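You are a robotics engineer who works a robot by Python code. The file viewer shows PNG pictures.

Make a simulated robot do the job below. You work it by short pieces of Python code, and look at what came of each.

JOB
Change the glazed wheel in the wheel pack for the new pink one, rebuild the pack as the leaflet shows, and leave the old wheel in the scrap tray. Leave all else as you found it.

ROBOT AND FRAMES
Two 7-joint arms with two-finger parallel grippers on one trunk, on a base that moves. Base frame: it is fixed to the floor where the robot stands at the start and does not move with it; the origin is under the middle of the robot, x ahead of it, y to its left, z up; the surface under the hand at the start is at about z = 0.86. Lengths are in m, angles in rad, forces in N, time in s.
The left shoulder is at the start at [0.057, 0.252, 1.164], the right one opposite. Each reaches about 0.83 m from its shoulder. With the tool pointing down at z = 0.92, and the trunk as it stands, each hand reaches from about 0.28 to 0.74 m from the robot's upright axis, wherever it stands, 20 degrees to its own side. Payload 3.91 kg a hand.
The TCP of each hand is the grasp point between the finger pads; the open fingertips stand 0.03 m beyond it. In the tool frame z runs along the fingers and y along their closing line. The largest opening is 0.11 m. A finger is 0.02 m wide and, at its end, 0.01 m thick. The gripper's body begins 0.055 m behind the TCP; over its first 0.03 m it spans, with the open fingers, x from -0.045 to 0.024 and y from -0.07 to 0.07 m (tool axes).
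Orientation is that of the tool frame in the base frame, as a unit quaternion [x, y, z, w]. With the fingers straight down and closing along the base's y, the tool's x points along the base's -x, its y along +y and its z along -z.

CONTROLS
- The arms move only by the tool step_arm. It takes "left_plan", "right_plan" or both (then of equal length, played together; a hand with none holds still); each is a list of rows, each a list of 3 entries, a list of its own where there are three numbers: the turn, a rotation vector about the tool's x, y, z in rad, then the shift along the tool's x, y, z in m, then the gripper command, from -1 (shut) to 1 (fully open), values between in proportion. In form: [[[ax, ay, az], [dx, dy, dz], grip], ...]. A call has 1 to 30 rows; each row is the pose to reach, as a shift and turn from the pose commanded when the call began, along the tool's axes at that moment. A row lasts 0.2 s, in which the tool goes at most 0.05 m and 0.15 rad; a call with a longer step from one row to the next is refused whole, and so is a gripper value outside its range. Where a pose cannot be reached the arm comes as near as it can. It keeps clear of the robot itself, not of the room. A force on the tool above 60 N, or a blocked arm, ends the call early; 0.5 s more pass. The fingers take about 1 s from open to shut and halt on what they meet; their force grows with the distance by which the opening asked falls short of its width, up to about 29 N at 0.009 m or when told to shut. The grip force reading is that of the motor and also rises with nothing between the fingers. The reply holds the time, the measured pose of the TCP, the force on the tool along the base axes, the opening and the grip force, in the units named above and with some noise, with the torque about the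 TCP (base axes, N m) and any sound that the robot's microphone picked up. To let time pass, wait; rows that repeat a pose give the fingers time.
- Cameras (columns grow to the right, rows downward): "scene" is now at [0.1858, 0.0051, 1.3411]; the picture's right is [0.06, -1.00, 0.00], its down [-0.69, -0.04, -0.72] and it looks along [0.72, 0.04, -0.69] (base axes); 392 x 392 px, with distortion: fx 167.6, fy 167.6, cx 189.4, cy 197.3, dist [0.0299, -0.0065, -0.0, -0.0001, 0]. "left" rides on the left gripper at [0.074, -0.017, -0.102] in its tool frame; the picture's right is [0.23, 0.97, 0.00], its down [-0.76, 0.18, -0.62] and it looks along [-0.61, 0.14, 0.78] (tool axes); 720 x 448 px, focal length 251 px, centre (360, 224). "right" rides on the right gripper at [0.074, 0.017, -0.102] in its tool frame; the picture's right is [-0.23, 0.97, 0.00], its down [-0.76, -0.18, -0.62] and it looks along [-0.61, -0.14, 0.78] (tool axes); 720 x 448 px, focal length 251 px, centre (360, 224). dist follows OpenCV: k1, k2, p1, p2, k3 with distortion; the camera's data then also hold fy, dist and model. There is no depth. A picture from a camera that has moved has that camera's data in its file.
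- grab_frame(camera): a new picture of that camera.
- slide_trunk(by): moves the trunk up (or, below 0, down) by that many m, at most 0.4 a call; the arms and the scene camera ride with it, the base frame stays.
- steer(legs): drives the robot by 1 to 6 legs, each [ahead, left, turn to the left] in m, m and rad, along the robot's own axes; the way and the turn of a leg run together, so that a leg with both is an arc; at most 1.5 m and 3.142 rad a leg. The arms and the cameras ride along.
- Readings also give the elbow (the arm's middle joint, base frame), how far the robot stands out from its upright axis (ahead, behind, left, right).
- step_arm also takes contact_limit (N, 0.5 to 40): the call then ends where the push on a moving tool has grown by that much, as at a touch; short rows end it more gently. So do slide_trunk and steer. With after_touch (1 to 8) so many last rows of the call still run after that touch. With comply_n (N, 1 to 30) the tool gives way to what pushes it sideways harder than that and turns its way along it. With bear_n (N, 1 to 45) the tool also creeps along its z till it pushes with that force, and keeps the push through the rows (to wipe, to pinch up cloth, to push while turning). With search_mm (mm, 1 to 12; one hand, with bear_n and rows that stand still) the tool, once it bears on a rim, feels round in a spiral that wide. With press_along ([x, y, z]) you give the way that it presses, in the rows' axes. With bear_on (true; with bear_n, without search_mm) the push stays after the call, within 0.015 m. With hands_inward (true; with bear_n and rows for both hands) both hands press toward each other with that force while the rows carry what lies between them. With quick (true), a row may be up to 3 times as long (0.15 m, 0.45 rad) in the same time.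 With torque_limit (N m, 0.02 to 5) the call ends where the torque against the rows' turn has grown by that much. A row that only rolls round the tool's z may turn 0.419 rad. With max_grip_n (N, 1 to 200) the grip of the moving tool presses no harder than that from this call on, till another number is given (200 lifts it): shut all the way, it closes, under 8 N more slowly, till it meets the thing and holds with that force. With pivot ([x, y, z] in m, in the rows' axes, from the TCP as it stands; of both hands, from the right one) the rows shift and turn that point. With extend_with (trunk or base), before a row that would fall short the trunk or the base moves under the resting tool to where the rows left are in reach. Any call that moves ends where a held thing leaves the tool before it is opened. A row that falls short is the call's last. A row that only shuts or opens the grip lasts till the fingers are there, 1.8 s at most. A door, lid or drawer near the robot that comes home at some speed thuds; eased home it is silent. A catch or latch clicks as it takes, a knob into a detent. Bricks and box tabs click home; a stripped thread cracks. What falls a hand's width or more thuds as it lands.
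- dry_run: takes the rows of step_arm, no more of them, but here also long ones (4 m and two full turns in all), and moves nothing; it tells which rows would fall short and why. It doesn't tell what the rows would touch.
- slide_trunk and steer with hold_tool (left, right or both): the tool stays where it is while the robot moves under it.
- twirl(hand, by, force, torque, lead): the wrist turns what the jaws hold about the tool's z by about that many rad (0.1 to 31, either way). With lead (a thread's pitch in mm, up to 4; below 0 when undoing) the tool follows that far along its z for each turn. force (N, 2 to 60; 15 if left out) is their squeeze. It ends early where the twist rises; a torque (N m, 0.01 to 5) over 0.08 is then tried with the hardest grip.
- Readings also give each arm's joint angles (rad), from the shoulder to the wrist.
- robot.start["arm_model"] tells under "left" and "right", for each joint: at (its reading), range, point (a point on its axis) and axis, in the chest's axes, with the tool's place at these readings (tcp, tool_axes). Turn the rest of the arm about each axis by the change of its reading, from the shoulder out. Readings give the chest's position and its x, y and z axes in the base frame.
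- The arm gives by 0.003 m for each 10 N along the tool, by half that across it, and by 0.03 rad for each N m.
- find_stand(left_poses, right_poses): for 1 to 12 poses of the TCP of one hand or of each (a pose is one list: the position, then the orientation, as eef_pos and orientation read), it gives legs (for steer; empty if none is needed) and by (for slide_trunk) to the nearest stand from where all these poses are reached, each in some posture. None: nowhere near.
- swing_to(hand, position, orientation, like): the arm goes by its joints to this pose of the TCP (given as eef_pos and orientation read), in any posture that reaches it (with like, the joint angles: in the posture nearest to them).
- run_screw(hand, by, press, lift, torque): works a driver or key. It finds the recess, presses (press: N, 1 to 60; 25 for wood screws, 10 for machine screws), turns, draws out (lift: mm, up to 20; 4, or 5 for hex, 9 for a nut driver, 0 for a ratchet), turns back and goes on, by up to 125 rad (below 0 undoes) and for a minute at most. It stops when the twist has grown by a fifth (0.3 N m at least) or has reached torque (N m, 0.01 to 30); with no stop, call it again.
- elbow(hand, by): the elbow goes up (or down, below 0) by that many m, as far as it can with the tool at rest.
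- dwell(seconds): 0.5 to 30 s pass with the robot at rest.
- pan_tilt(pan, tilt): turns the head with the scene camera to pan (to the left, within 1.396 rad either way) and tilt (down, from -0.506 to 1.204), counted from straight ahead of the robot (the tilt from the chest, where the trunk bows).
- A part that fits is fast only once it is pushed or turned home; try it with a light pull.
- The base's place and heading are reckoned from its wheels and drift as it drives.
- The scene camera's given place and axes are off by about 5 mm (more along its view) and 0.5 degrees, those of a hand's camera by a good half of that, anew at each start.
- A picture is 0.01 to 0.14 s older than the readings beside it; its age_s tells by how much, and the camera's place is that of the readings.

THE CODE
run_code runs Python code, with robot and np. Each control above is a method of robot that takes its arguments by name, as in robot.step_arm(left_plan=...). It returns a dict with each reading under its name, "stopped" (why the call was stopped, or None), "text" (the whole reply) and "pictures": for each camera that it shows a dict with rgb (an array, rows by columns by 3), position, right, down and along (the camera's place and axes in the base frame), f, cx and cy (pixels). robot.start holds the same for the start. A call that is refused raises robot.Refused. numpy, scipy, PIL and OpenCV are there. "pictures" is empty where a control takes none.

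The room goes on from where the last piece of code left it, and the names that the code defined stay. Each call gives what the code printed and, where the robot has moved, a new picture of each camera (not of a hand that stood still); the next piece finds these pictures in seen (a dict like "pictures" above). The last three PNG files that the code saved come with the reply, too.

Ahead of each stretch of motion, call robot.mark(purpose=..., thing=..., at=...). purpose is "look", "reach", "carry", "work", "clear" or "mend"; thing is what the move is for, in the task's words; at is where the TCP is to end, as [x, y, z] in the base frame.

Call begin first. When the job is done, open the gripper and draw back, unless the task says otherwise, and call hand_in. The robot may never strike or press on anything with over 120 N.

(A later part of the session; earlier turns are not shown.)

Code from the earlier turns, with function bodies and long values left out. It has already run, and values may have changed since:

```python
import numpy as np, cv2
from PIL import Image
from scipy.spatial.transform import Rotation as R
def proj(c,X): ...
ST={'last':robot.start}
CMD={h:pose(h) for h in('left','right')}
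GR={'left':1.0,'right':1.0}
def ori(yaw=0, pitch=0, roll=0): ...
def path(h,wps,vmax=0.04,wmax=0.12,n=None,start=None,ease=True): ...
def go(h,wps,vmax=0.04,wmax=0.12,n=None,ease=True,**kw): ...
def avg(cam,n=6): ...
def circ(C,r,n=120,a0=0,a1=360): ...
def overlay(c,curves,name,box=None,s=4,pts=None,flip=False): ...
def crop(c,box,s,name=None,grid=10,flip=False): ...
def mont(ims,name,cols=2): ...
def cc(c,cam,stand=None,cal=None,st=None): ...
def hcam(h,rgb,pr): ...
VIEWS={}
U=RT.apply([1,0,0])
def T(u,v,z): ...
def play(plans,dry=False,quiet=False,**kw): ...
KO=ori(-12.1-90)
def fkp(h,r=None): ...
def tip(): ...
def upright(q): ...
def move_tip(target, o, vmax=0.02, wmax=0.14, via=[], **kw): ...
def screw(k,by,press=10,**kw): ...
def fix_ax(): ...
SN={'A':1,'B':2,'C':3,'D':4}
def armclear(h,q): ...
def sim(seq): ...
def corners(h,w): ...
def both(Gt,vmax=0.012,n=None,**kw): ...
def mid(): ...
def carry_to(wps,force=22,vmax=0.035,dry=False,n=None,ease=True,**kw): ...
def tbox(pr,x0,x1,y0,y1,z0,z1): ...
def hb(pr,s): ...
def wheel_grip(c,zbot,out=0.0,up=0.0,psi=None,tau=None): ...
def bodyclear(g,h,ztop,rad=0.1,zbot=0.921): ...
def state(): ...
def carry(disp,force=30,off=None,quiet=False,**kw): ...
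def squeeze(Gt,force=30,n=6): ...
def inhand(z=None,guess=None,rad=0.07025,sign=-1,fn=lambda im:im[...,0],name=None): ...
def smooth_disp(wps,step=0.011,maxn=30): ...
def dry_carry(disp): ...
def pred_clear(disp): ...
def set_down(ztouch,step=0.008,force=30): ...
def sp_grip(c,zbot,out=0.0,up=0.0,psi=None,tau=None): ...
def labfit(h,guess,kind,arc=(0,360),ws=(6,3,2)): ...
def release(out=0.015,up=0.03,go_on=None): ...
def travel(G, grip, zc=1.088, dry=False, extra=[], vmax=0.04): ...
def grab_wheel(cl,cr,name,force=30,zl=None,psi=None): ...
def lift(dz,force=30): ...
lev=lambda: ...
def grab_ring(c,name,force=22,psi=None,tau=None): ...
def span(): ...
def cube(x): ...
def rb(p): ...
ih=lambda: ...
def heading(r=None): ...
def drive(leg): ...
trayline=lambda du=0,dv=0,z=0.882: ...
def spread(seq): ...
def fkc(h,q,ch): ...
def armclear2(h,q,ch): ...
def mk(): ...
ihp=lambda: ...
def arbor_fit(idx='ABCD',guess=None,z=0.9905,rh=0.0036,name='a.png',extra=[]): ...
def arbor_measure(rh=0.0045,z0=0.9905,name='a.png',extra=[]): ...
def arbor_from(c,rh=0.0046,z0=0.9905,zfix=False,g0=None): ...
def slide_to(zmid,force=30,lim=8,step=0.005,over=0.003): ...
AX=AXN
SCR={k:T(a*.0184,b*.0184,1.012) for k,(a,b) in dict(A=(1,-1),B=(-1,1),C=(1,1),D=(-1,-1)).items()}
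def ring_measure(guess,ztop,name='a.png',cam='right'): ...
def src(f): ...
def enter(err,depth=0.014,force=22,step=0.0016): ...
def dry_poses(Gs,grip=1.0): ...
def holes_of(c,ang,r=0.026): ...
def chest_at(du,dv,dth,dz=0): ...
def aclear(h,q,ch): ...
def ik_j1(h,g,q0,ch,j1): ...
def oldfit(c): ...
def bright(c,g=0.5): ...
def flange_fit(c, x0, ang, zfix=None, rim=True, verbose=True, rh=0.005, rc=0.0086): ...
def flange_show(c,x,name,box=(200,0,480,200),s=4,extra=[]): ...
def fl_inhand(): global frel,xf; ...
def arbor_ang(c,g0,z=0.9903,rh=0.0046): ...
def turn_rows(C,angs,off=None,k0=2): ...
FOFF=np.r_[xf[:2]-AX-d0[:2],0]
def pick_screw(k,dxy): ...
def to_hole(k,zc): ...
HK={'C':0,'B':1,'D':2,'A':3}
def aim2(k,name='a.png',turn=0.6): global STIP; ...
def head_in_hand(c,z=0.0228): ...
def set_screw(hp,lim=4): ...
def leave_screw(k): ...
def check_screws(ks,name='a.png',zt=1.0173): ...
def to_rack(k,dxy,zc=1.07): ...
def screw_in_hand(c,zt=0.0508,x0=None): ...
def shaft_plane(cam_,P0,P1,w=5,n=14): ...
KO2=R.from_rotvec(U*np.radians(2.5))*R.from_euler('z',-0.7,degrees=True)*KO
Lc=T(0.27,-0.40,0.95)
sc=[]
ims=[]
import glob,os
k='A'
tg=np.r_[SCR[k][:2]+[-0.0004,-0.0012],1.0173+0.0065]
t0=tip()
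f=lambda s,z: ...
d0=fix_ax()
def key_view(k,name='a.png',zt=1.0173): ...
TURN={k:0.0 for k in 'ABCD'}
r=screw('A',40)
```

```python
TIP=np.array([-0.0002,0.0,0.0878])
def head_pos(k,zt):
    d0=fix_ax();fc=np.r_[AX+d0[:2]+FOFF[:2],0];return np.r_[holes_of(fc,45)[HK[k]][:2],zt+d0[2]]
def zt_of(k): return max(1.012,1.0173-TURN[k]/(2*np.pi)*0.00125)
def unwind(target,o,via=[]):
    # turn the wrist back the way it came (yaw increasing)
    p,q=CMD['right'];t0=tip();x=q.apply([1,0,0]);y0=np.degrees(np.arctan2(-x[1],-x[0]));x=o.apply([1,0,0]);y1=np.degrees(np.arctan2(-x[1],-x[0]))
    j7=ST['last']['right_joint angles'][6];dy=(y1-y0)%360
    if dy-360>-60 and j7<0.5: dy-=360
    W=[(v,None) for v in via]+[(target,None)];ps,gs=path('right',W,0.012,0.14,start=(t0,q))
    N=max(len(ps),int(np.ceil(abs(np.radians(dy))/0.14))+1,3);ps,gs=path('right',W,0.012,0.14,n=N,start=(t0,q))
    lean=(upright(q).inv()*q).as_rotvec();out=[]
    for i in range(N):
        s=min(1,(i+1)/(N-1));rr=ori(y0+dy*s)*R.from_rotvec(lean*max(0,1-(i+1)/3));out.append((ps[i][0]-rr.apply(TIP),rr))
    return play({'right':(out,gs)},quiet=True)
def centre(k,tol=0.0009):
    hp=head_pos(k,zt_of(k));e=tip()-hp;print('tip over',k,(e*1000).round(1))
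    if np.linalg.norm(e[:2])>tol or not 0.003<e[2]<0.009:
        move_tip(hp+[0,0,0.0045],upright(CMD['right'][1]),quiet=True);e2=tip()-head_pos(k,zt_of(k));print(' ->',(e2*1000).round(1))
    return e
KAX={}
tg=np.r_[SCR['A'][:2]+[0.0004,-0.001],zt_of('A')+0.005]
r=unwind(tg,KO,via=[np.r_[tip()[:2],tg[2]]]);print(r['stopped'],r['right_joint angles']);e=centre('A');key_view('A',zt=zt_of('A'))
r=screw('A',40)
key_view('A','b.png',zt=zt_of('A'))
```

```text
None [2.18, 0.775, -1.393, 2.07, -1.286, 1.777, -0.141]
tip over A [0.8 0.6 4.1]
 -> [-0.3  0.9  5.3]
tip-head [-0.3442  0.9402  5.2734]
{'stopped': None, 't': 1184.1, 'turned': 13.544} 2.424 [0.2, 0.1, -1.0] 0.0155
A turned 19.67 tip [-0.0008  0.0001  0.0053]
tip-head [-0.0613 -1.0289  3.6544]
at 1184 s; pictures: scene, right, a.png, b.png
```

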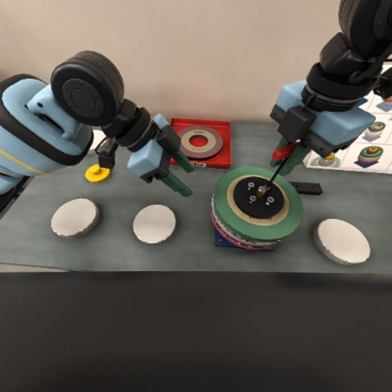

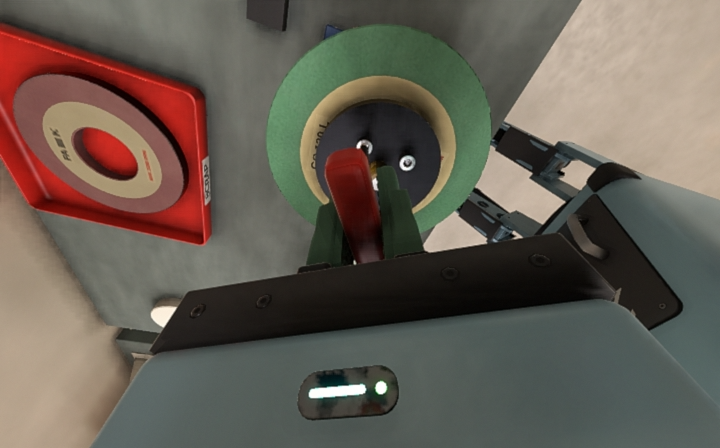

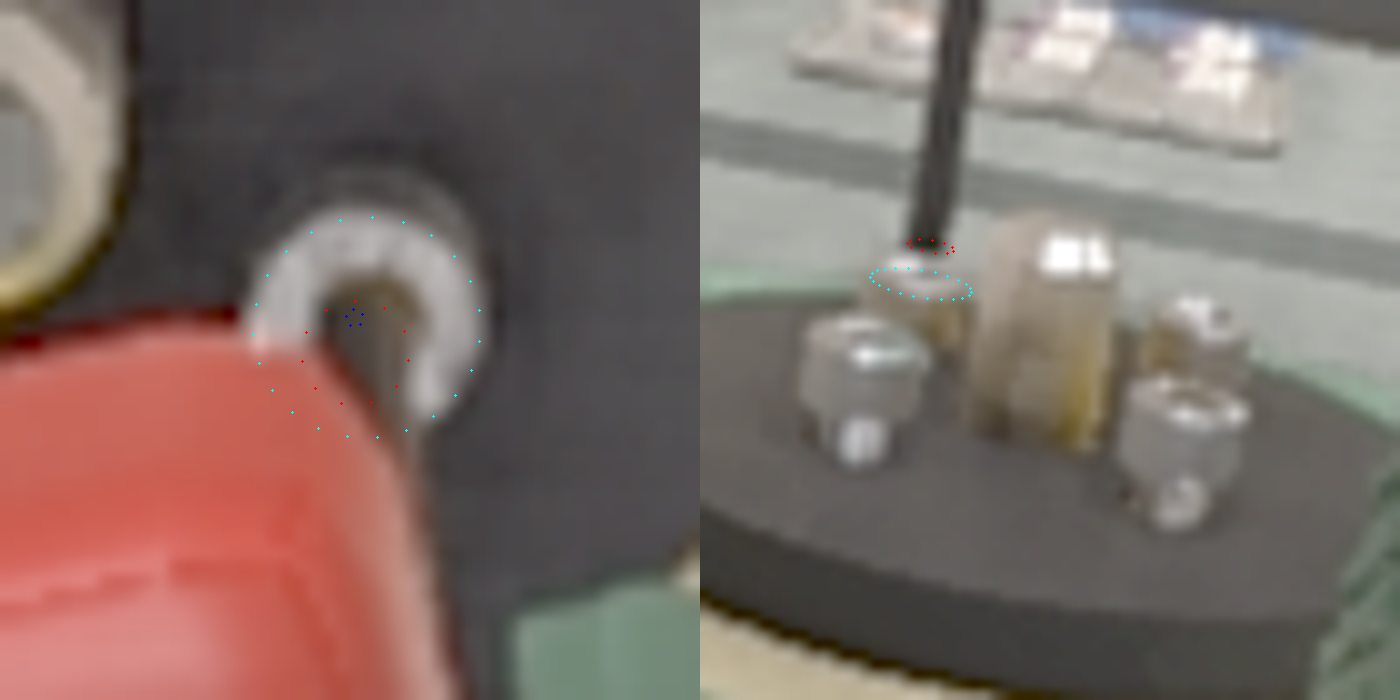

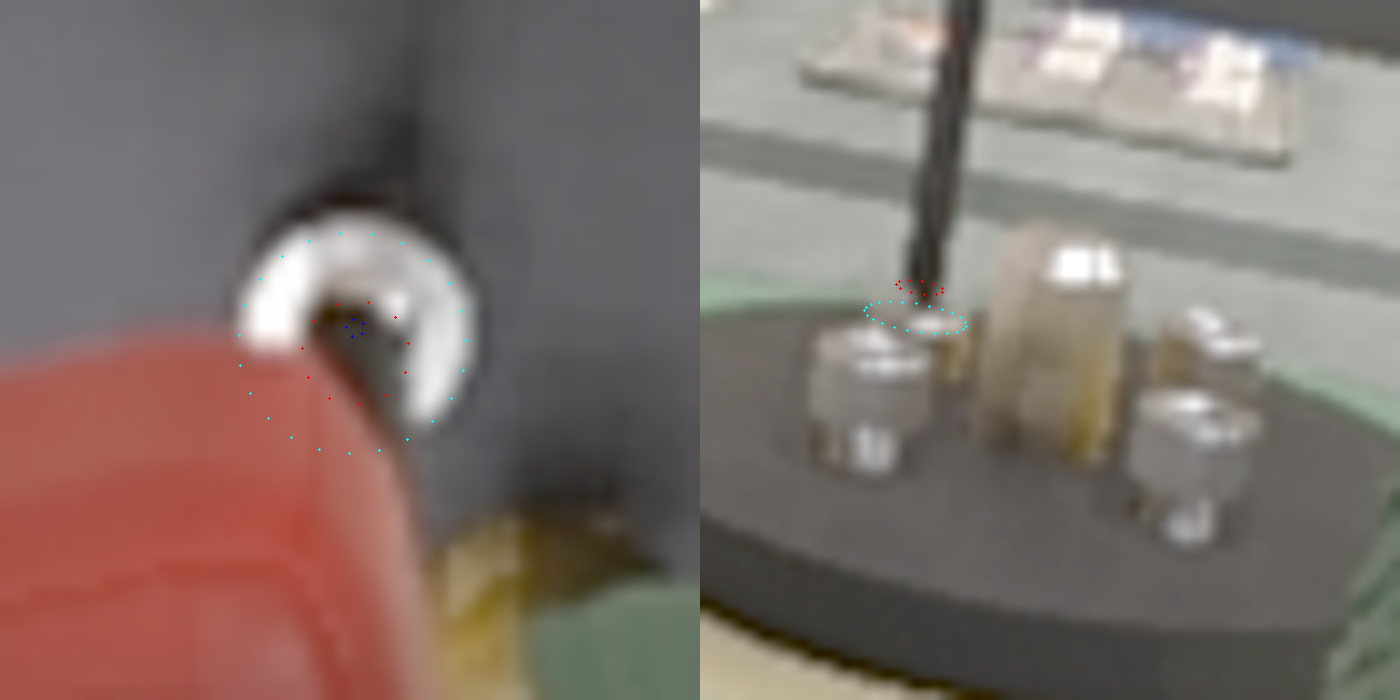

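```python
def yaw_of(q): x=q.apply([1,0,0]);return np.degrees(np.arctan2(-x[1],-x[0]))
def rewind(target,y1,via=[],vmax=0.012):
    # lift/move the tip while winding the wrist back to yaw y1
    p,q=CMD['right'];t0=tip();y0=yaw_of(q);j7=ST['last']['right_joint angles'][6]
    yest=-102-np.degrees(j7+0.3);y0+=360*round((yest-y0)/360);dy=y1-y0
    ps,gs=path('right',[(v,None) for v in via]+[(target,None)],vmax,0.14,start=(t0,q),ease=len(via)>1);N=max(len(ps),2)
    if len(ps)<2: ps=ps*2
    lean=(upright(q).inv()*q).as_rotvec();out=[];y=y0
    for i in range(N):
        y+=np.clip(y1-y,-7.5,7.5) if i else 0;rr=ori(y)*R.from_rotvec(lean*max(0,1-(i+1)/2));out.append((ps[i][0]-rr.apply(TIP*[0,0,1]),rr))
    n=int(np.ceil(abs(y1-y)/22.5))
    for i in range(n): out.append((out[N-1][0],ori(y+(y1-y)*(i+1)/n)))
    r=play({'right':(out,[GR['right']]*len(out))},quiet=True);print('rewound',round(dy),len(out),r['stopped'],r['right_joint angles'],r['right_force']);return r
tg=np.r_[SCR['A'][:2]+[0.0004,-0.001],zt_of('A')+0.005]
r=rewind(tg,-40);e=centre('A',0.0012);key_view('A',zt=zt_of('A'))
r=screw('A',20)
print(r['text'][-200:])
key_view('A','b.png',zt=zt_of('A'))
```

```text
rewound 212 12 None [2.183, 0.773, -1.405, 2.065, -1.288, 1.775, -1.237] [0.0, 0.2, -1.5]
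tip over A [0.6 0.2 6.3]
tip-head [0.6068 0.1953 6.2746]
{'stopped': 'the grip bears no more twist', 't': 1204.5, 'turned': 1.239} 1.381 [-1.3, 0.3, -0.7] 0.0155
A turned 20.909000000000002 tip [-0.0009  0.0003 -0.0014]
[0.2966, 0.3132, 1.1781]
chest axes: [[0.9111, -0.1131, -0.3965], [0.1232, 0.9924, 0.0001], [0.3934, -0.0489, 0.918]]
head pan, tilt: [0.002, 0.998]
turned: 1.239
stopped: the grip bears no more twist
tip-head [-0.0974 -0.3417 -2.7882]
at 1204 s; pictures: scene, right, a.png, b.png
```

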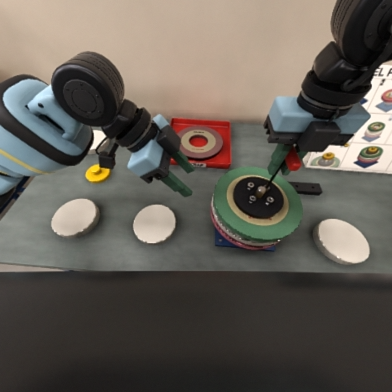

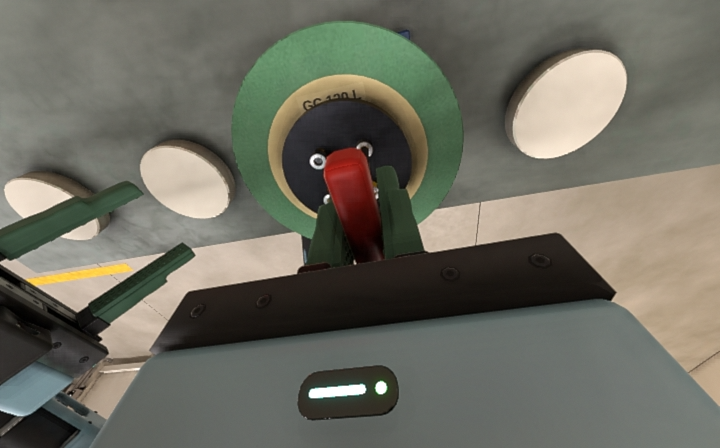

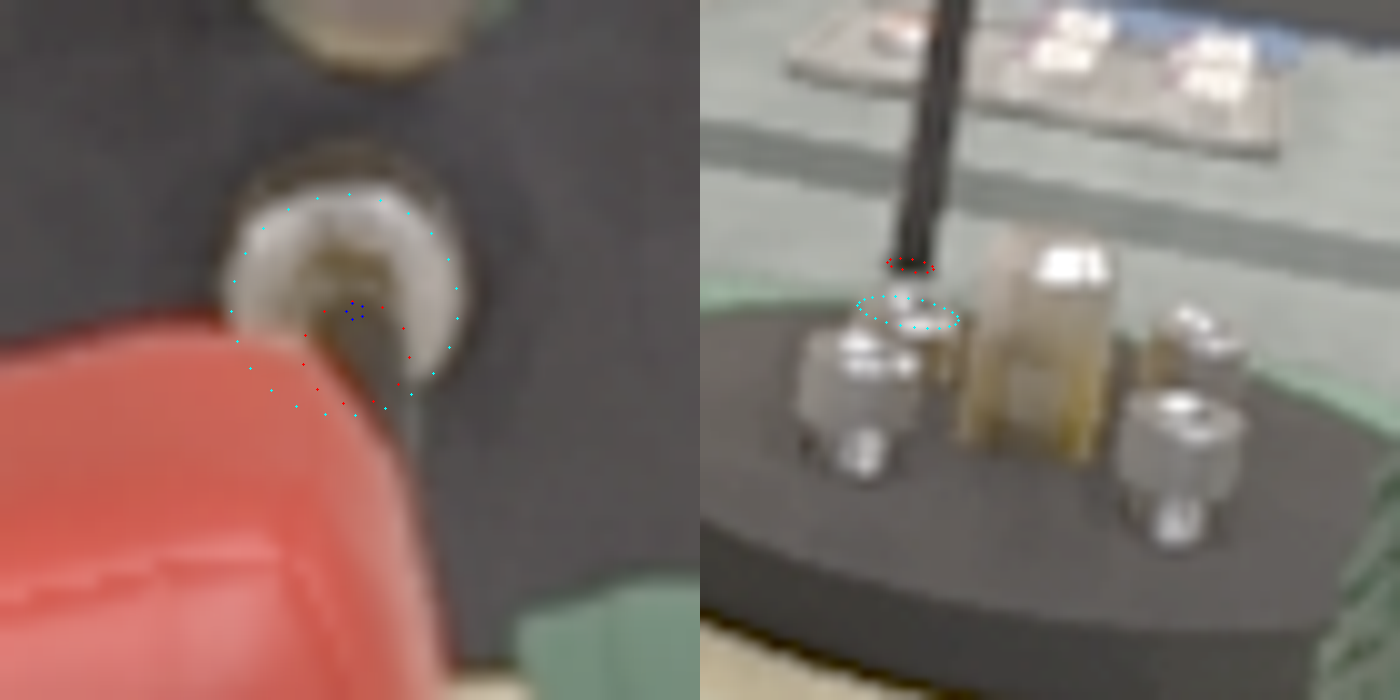

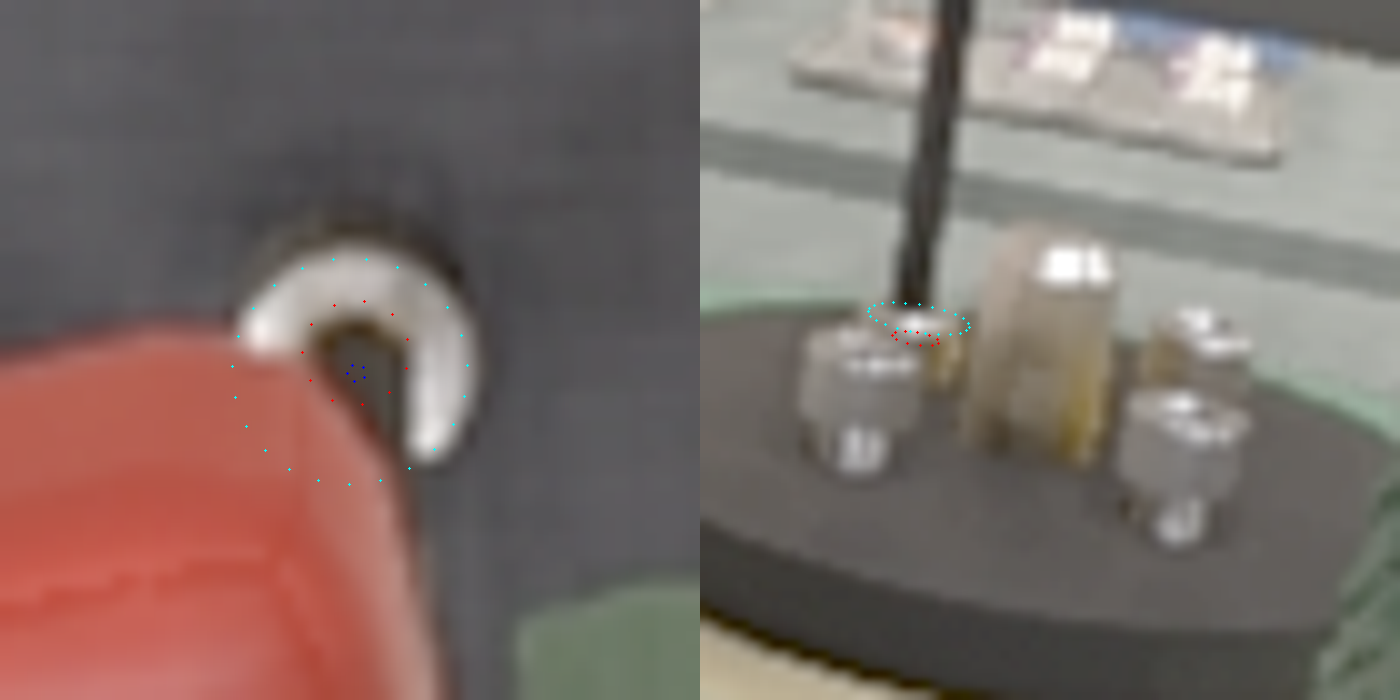

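```python
print(ST['last']['right_torque'],ST['last']['right_force'],np.degrees((upright(CMD['right'][1]).inv()*CMD['right'][1]).as_rotvec()))
def key_out():
    p,q=CMD['right'];r=go('right',[(p-q.apply([0,0,0.007]),q)],n=2,ease=False,contact_limit=8,quiet=True);print('out',r['stopped'],r['right_force'],r['right_opening']);assert not r['stopped']
def next_screw(k,y1=0,zc=1.035,ff=np.array([0.0004,-0.001])):
    t0=tip();tg=np.r_[SCR[k][:2]+ff,zt_of(k)+0.005];f=lambda s,z:np.r_[t0[:2]+(tg[:2]-t0[:2])*s,z]
    robot.mark(purpose='reach',thing='screw %d of the flange'%SN[k],at=list(tg+[0,0,0.088]))
    r=rewind(tg,y1,via=[f(0.05,zc-0.003),f(0.5,zc+0.003),f(0.95,zc-0.003)],vmax=0.012)
    robot.mark(purpose='work',thing='screw %d of the flange'%SN[k],at=list(tg+[0,0,0.078]))
    return centre(k,0.0012)
key_out();e=next_screw('B');key_view('B')
c=cc(hcam('right',avg('right',8)['rgb'],fkp('right')),'right');crop(bright(c),(290,70,410,190),8,'b.png',grid=0)
```

```text
[0.0, 0.16, 0.02] [-1.3, 0.3, -0.7] [ 0.2207 -0.1074  0.0002]
out None [0.9, 0.2, 0.0] 0.0155
rewound 191 15 None [2.176, 0.679, -1.356, 2.147, -1.251, 1.765, -1.749] [-0.4, -0.1, -0.8]
tip over B [-1.5 -0.3  3.9]
 -> [ 0.1 -0.7  4.5]
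tip-head [ 0.0976 -0.7071  4.4569]
at 1210 s; pictures: scene, right, a.png, b.png
```

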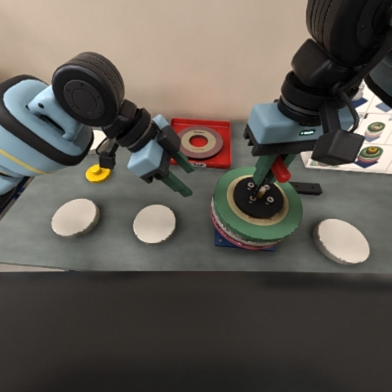

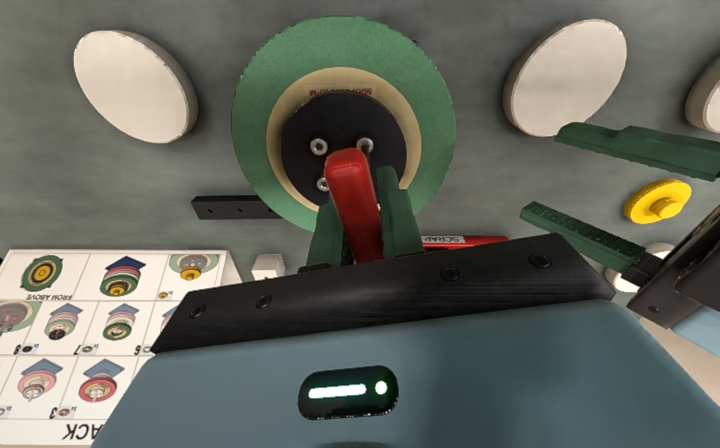

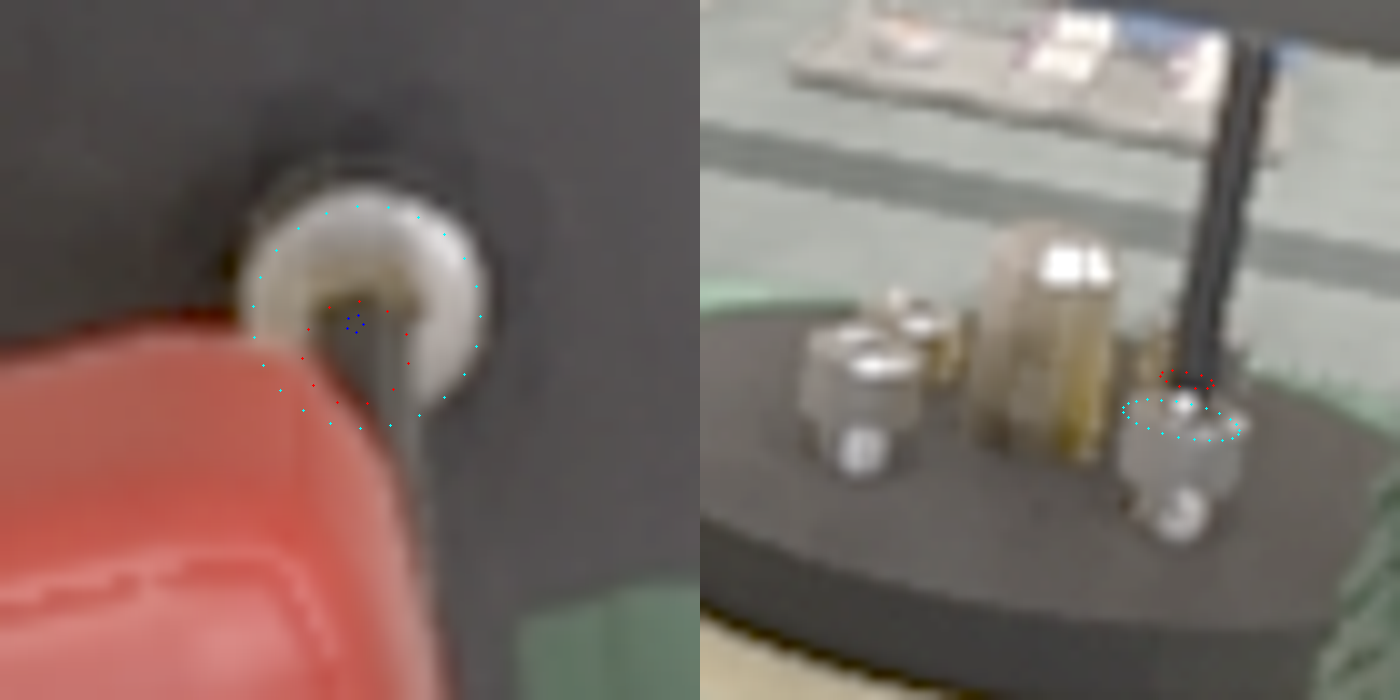

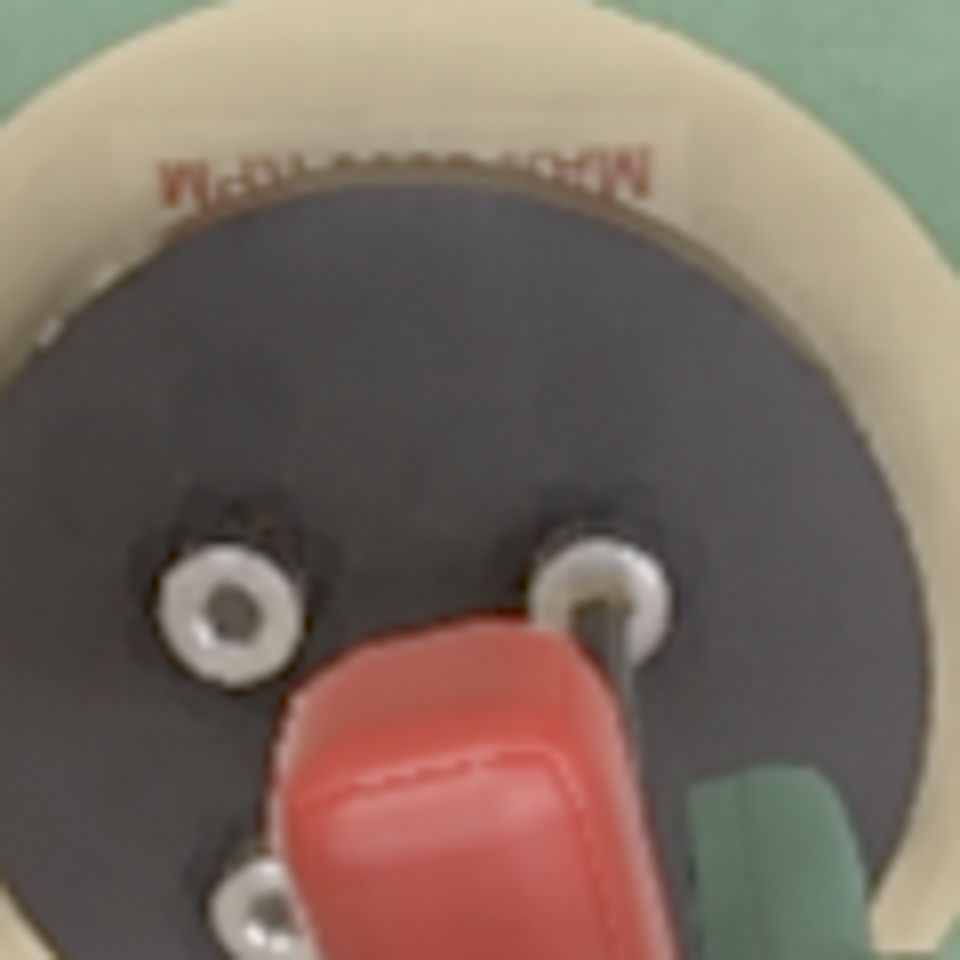

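```python
r=screw('B',40)
key_view('B','b.png',zt=zt_of('B'))
```

```text
{'stopped': None, 't': 1262.6, 'turned': 11.764} 2.431 [0.0, -0.4, -0.6] 0.0155
B turned 11.764 tip [-0.0005 -0.0001  0.0089]
tip-head [-0.7087 -0.7016  5.2099]
at 1263 s; pictures: scene, right, b.png
```

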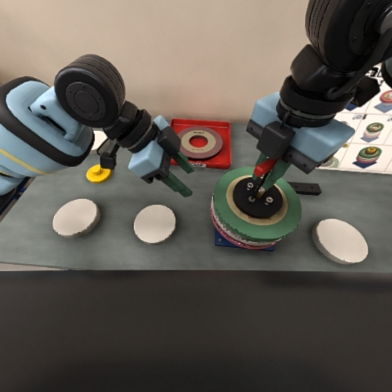

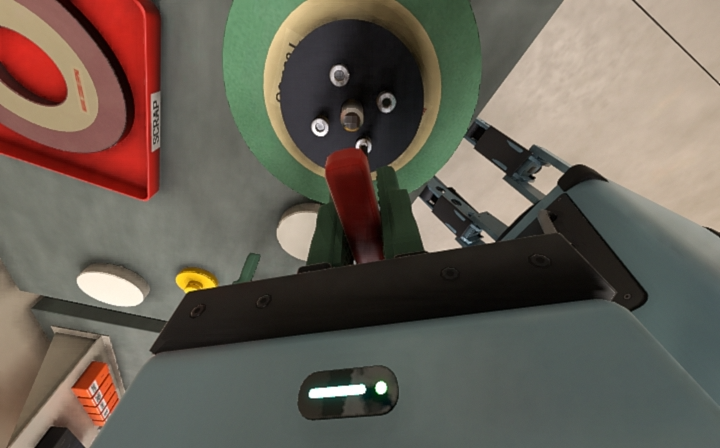

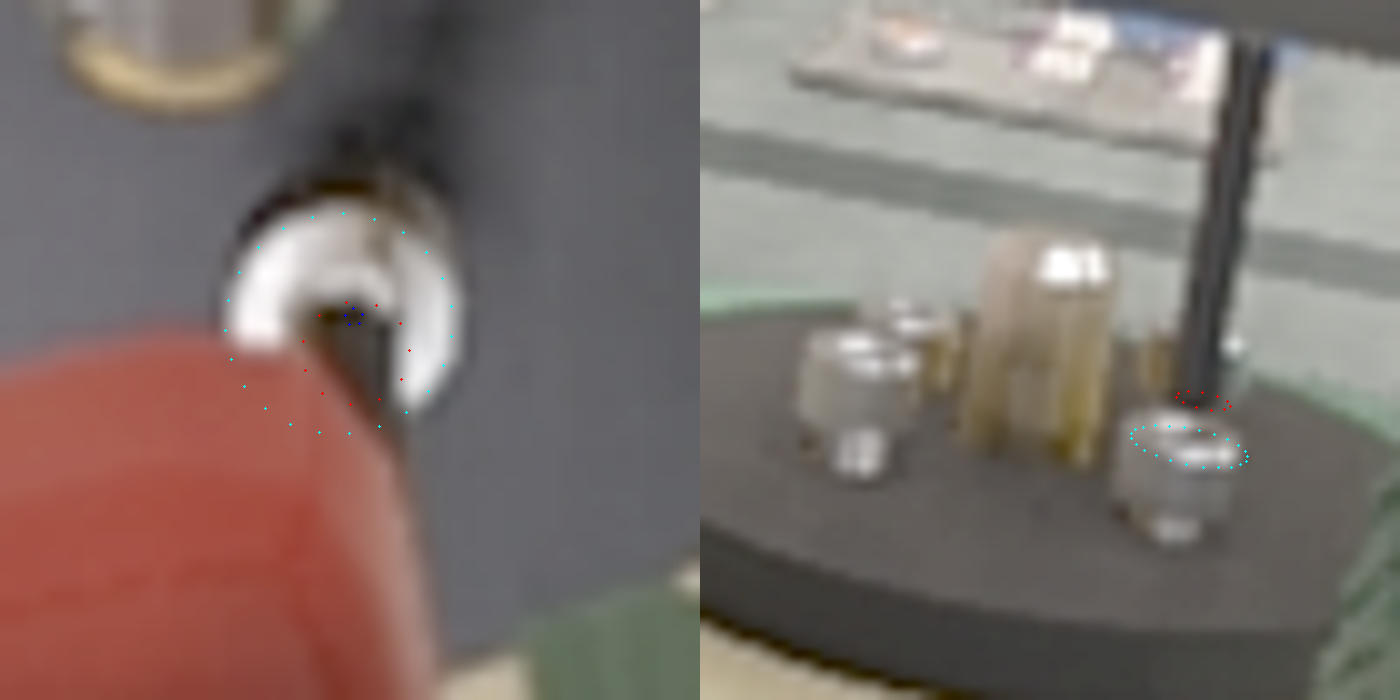

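```python
def again2(k,y1=-20):
    hp=head_pos(k,zt_of(k));r=rewind(hp+[0.0003,0.0003,0.005],y1);return centre(k,0.0014)
e=again2('B');key_view('B',zt=zt_of('B'))
r=screw('B',30)
key_view('B','b.png',zt=zt_of('B'))
```

```text
rewound 223 12 None [2.169, 0.668, -1.356, 2.149, -1.26, 1.763, -1.395] [-0.3, 0.8, -0.4]
tip over B [-0.7  2.4  4.7]
 -> [-1.   0.2  4.4]
tip-head [-1.0121  0.2437  4.426 ]
{'stopped': None, 't': 1317.7, 'turned': 9.146} 2.484 [0.4, -0.3, -0.9] 0.0155
B turned 20.91 tip [-0.0004  0.0001  0.0051]
tip-head [-0.9603 -0.8079  3.0913]
at 1318 s; pictures: scene, right, a.png, b.png
```

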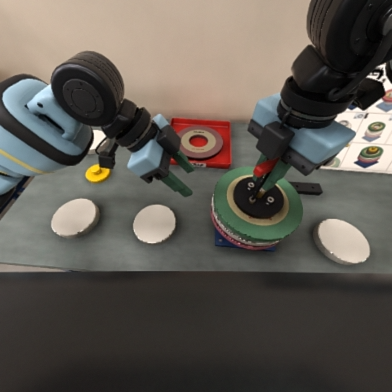

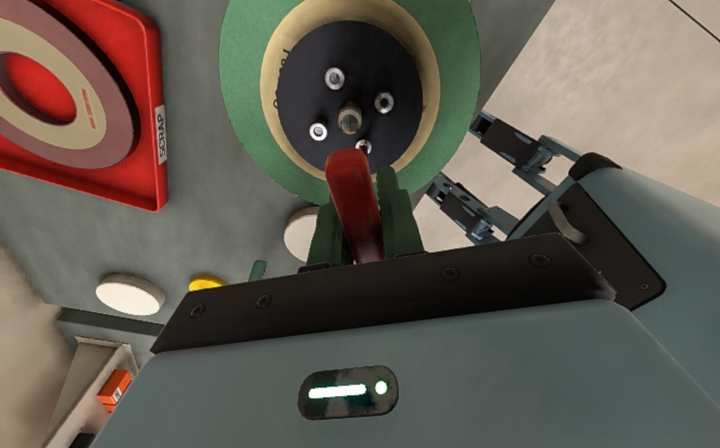

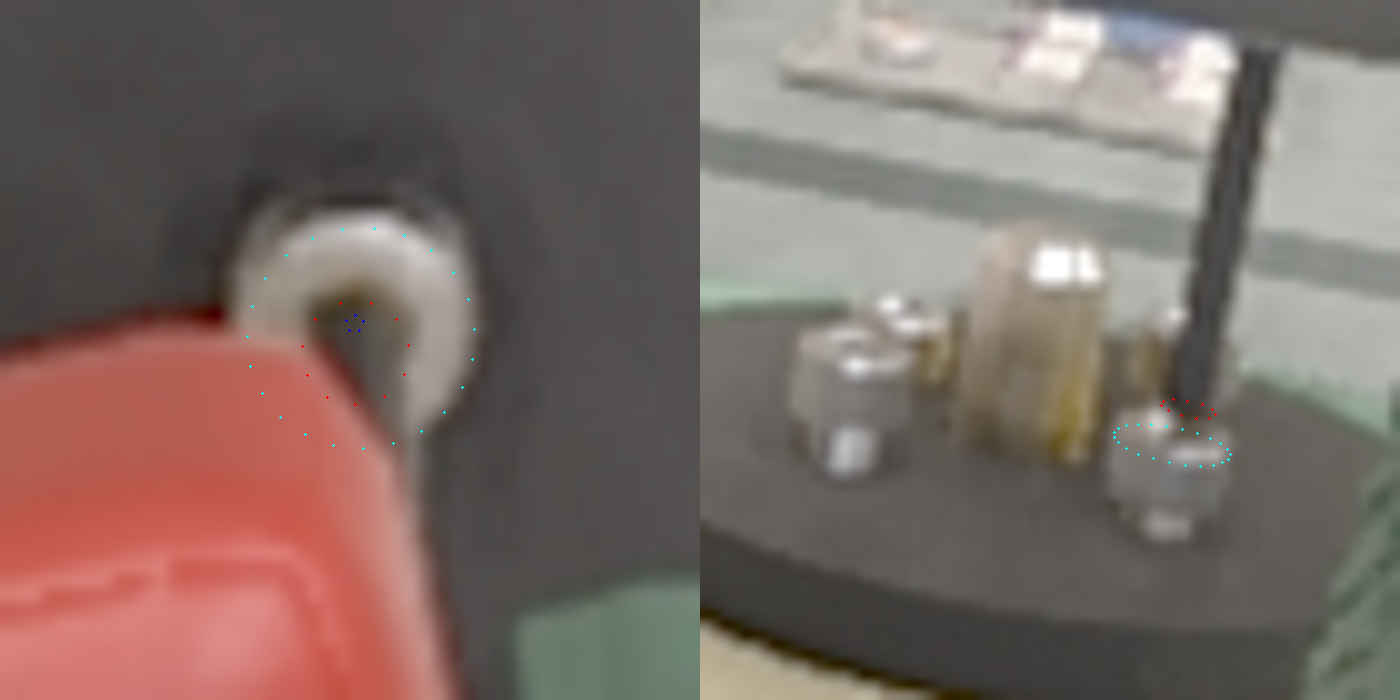

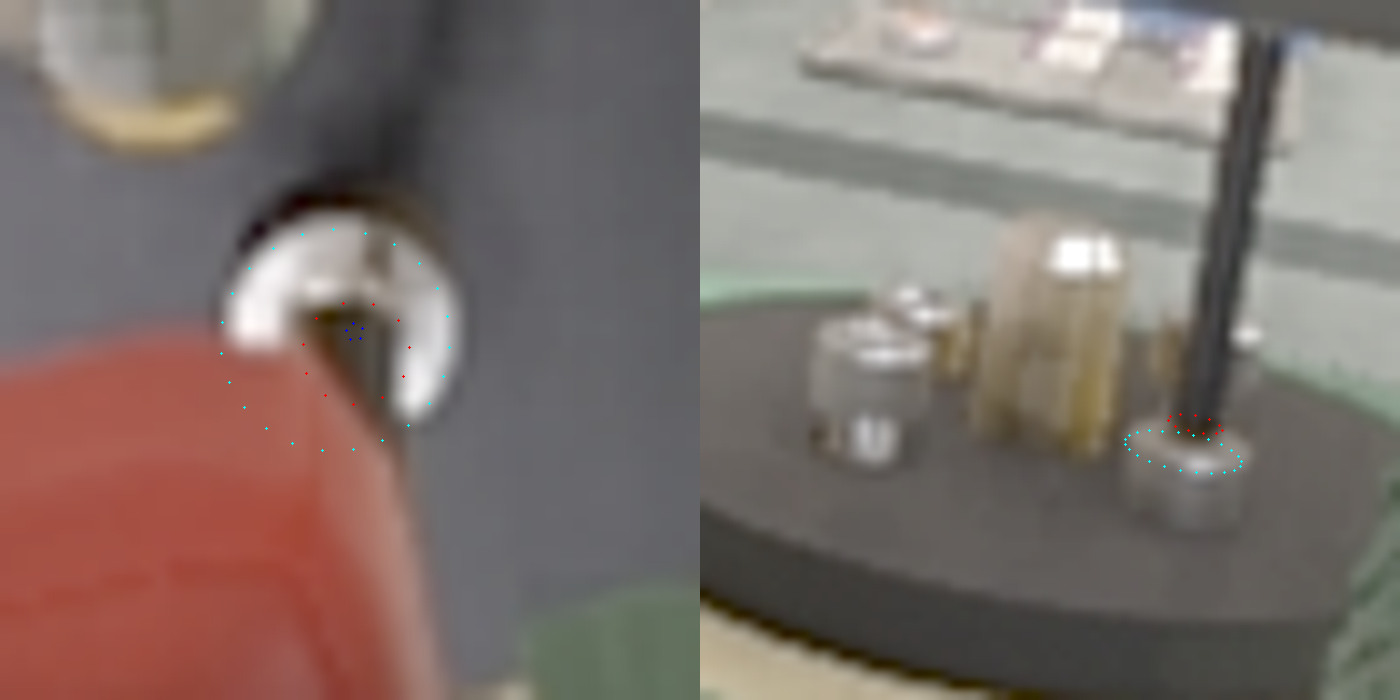

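```python
def again2(k,y1=-40,ff=np.array([0.0002,-0.0013])):
    r=rewind(np.r_[SCR[k][:2]+ff,zt_of(k)+0.0052],y1);return centre(k,0.0014)
e=again2('B');key_view('B',zt=zt_of('B'))
r=screw('B',15)
key_view('B','b.png',zt=1.012)
```

```text
rewound 206 11 None [2.176, 0.679, -1.365, 2.154, -1.258, 1.761, -1.045] [0.0, -0.1, -0.1]
tip over B [-1.1 -0.4  4.8]
tip-head [-1.1252 -0.3667  4.8184]
{'stopped': 'the bit has found no recess', 't': 1382.9, 'turned': 0.0} -0.216 [-0.3, 0.2, -0.4] 0.0155
B turned 20.91 tip [ 0.0014 -0.0043  0.0033]
tip-head [ 0.2508 -3.101   3.2694]
at 1383 s; pictures: scene, right, a.png, b.png
```

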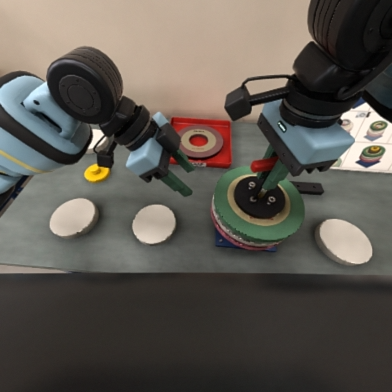

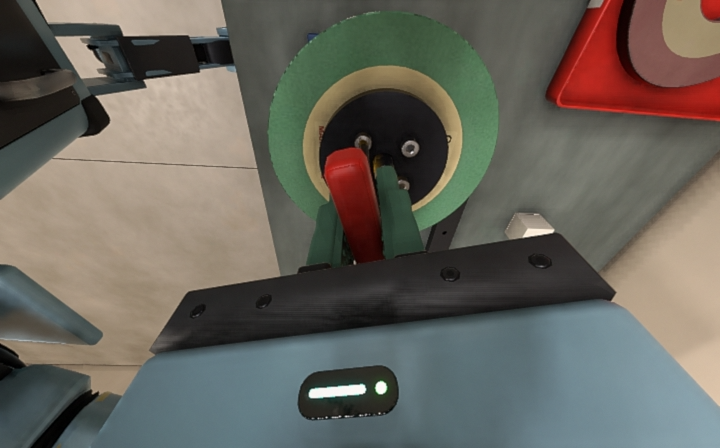

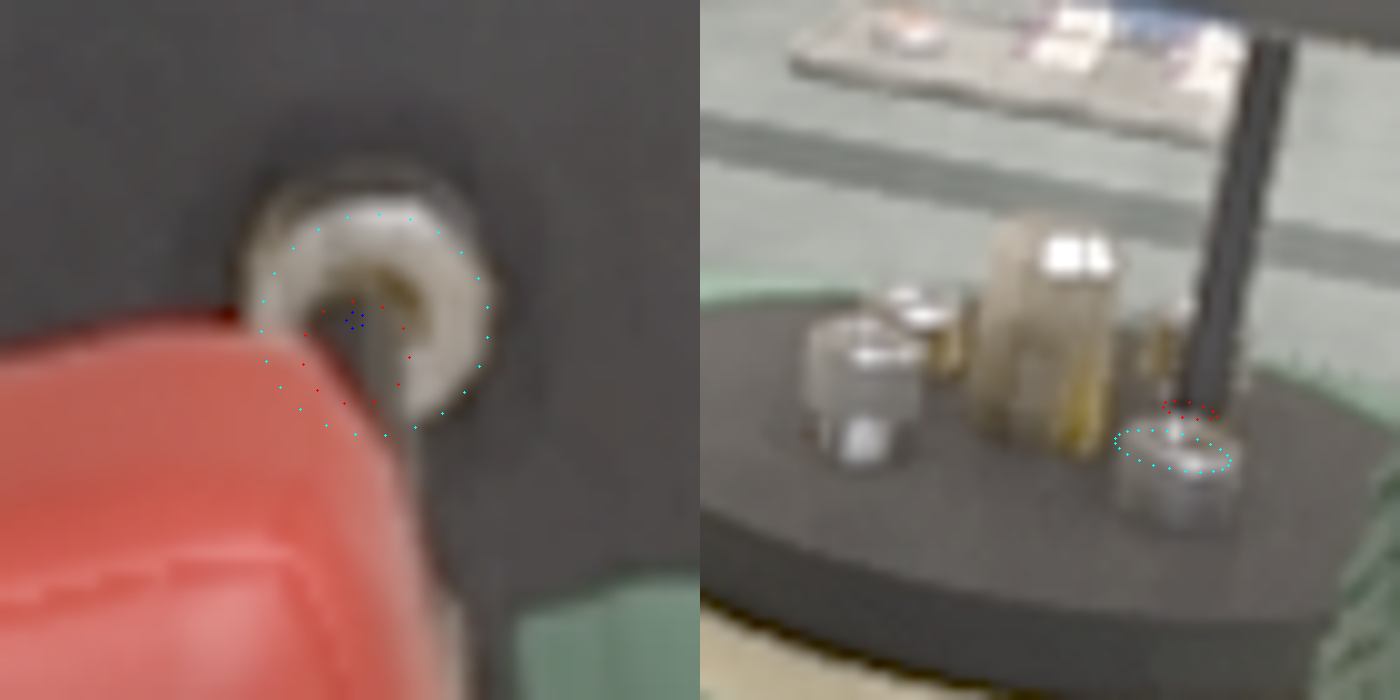

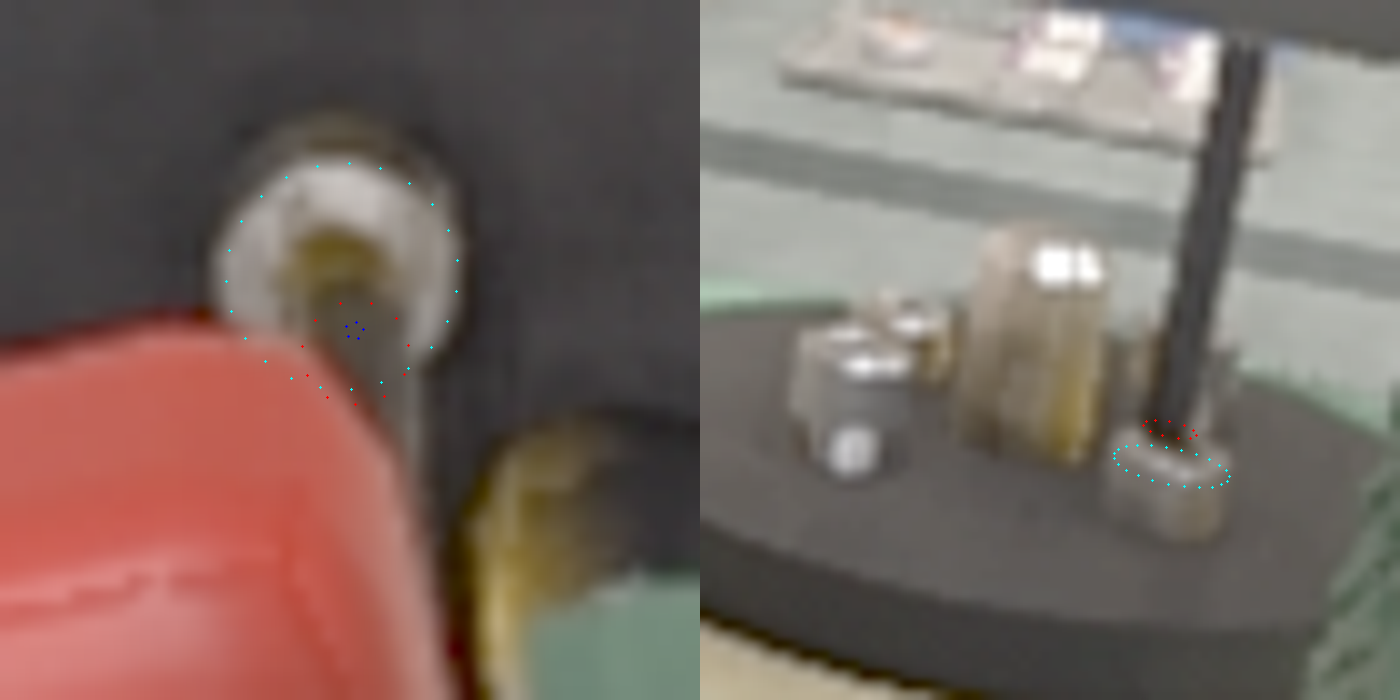

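```python
def two_views(k,zt,name='a.png'):
    c=cc(hcam('right',avg('right',12)['rgb'],fkp('right')),'right');cl_=cc(hcam('left',avg('left',12)['rgb'],fkp('left')),'left');hp=head_pos(k,zt)
    u_=proj(c,hp)[0].round().astype(int);v_=proj(cl_,hp)[0].round().astype(int)
    im1=crop(bright(c),(u_[0]-15,u_[1]-15,u_[0]+15,u_[1]+20),22,grid=5);im2=crop(bright(cl_),(v_[0]-15,v_[1]-15,v_[0]+15,v_[1]+20),22,grid=5)
    mont([im1,im2],name);print('pred head',proj(c,hp),proj(cl_,hp),'pred tip',proj(c,tip()),proj(cl_,tip()));return c,cl_,hp
c,cl_,hp=two_views('B',1.0125)
print(np.degrees((upright(CMD['right'][1]).inv()*CMD['right'][1]).as_rotvec()),yaw_of(CMD['right'][1]))
```

```text
pred head [[362.9593 143.6404]] [[324.2893 209.3019]] pred tip [[363.9196 148.7535]] [[324.4854 212.5651]]
[-0.4178 -0.8175 -0.003 ] -85.6065891214702
at 1383 s; pictures: a.png
```

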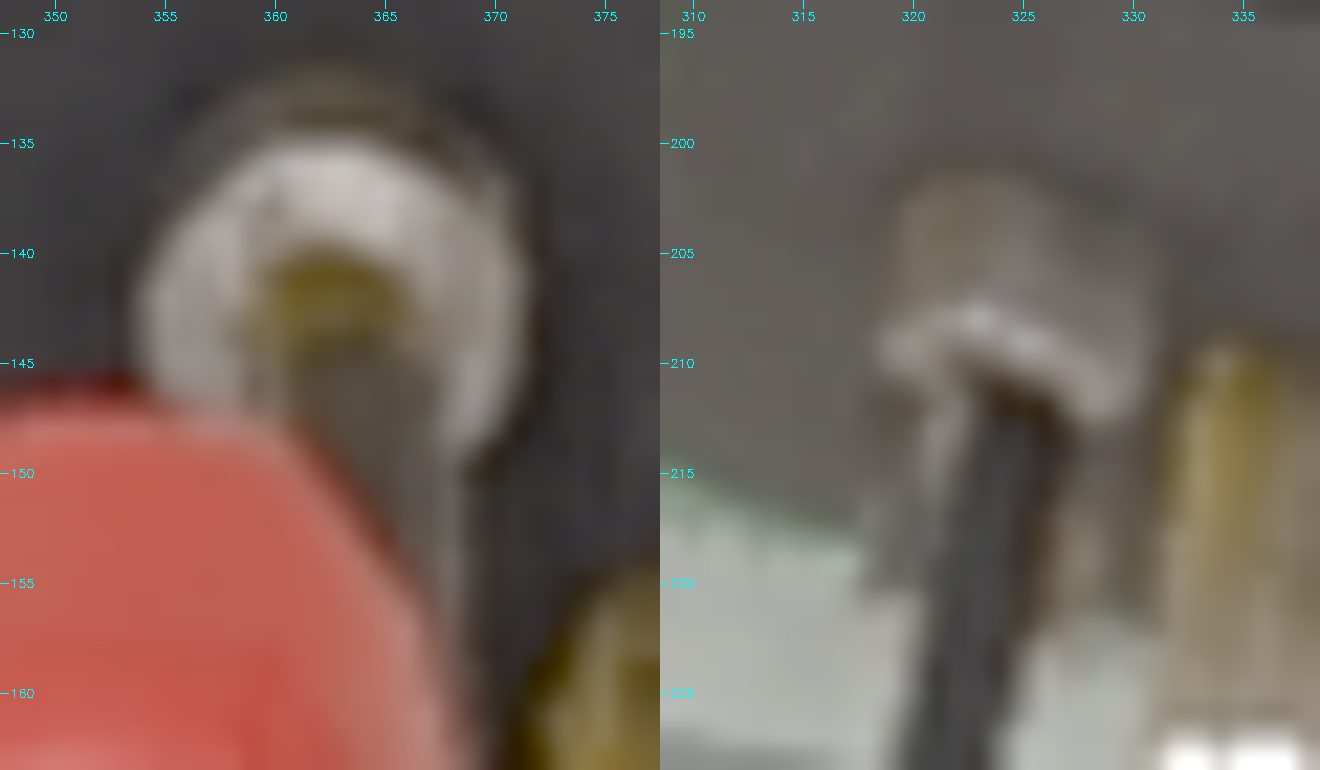

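```python
TIP=np.array([-0.0002,0.0,0.0888])
robot.mark(purpose='mend',thing='screw 2 of the flange',at=list(hp+[0,0,0.094]))
hp=head_pos('B',1.013)+[0,0.0003,0]
r=move_tip(hp+[0,0,0.005],upright(CMD['right'][1]),via=[np.r_[tip()[:2],hp[2]+0.004]],vmax=0.004,quiet=True)
key_view('B','b.png',zt=1.013);c,cl_,hp=two_views('B',1.013)
```

```text
tip-head [-0.0195 -0.4235  5.1213]
pred head [[363.7751 145.3455]] [[324.9091 209.9344]] pred tip [[363.9052 148.2652]] [[324.111  214.3669]]
at 1384 s; pictures: scene, right, b.png, a.png
```

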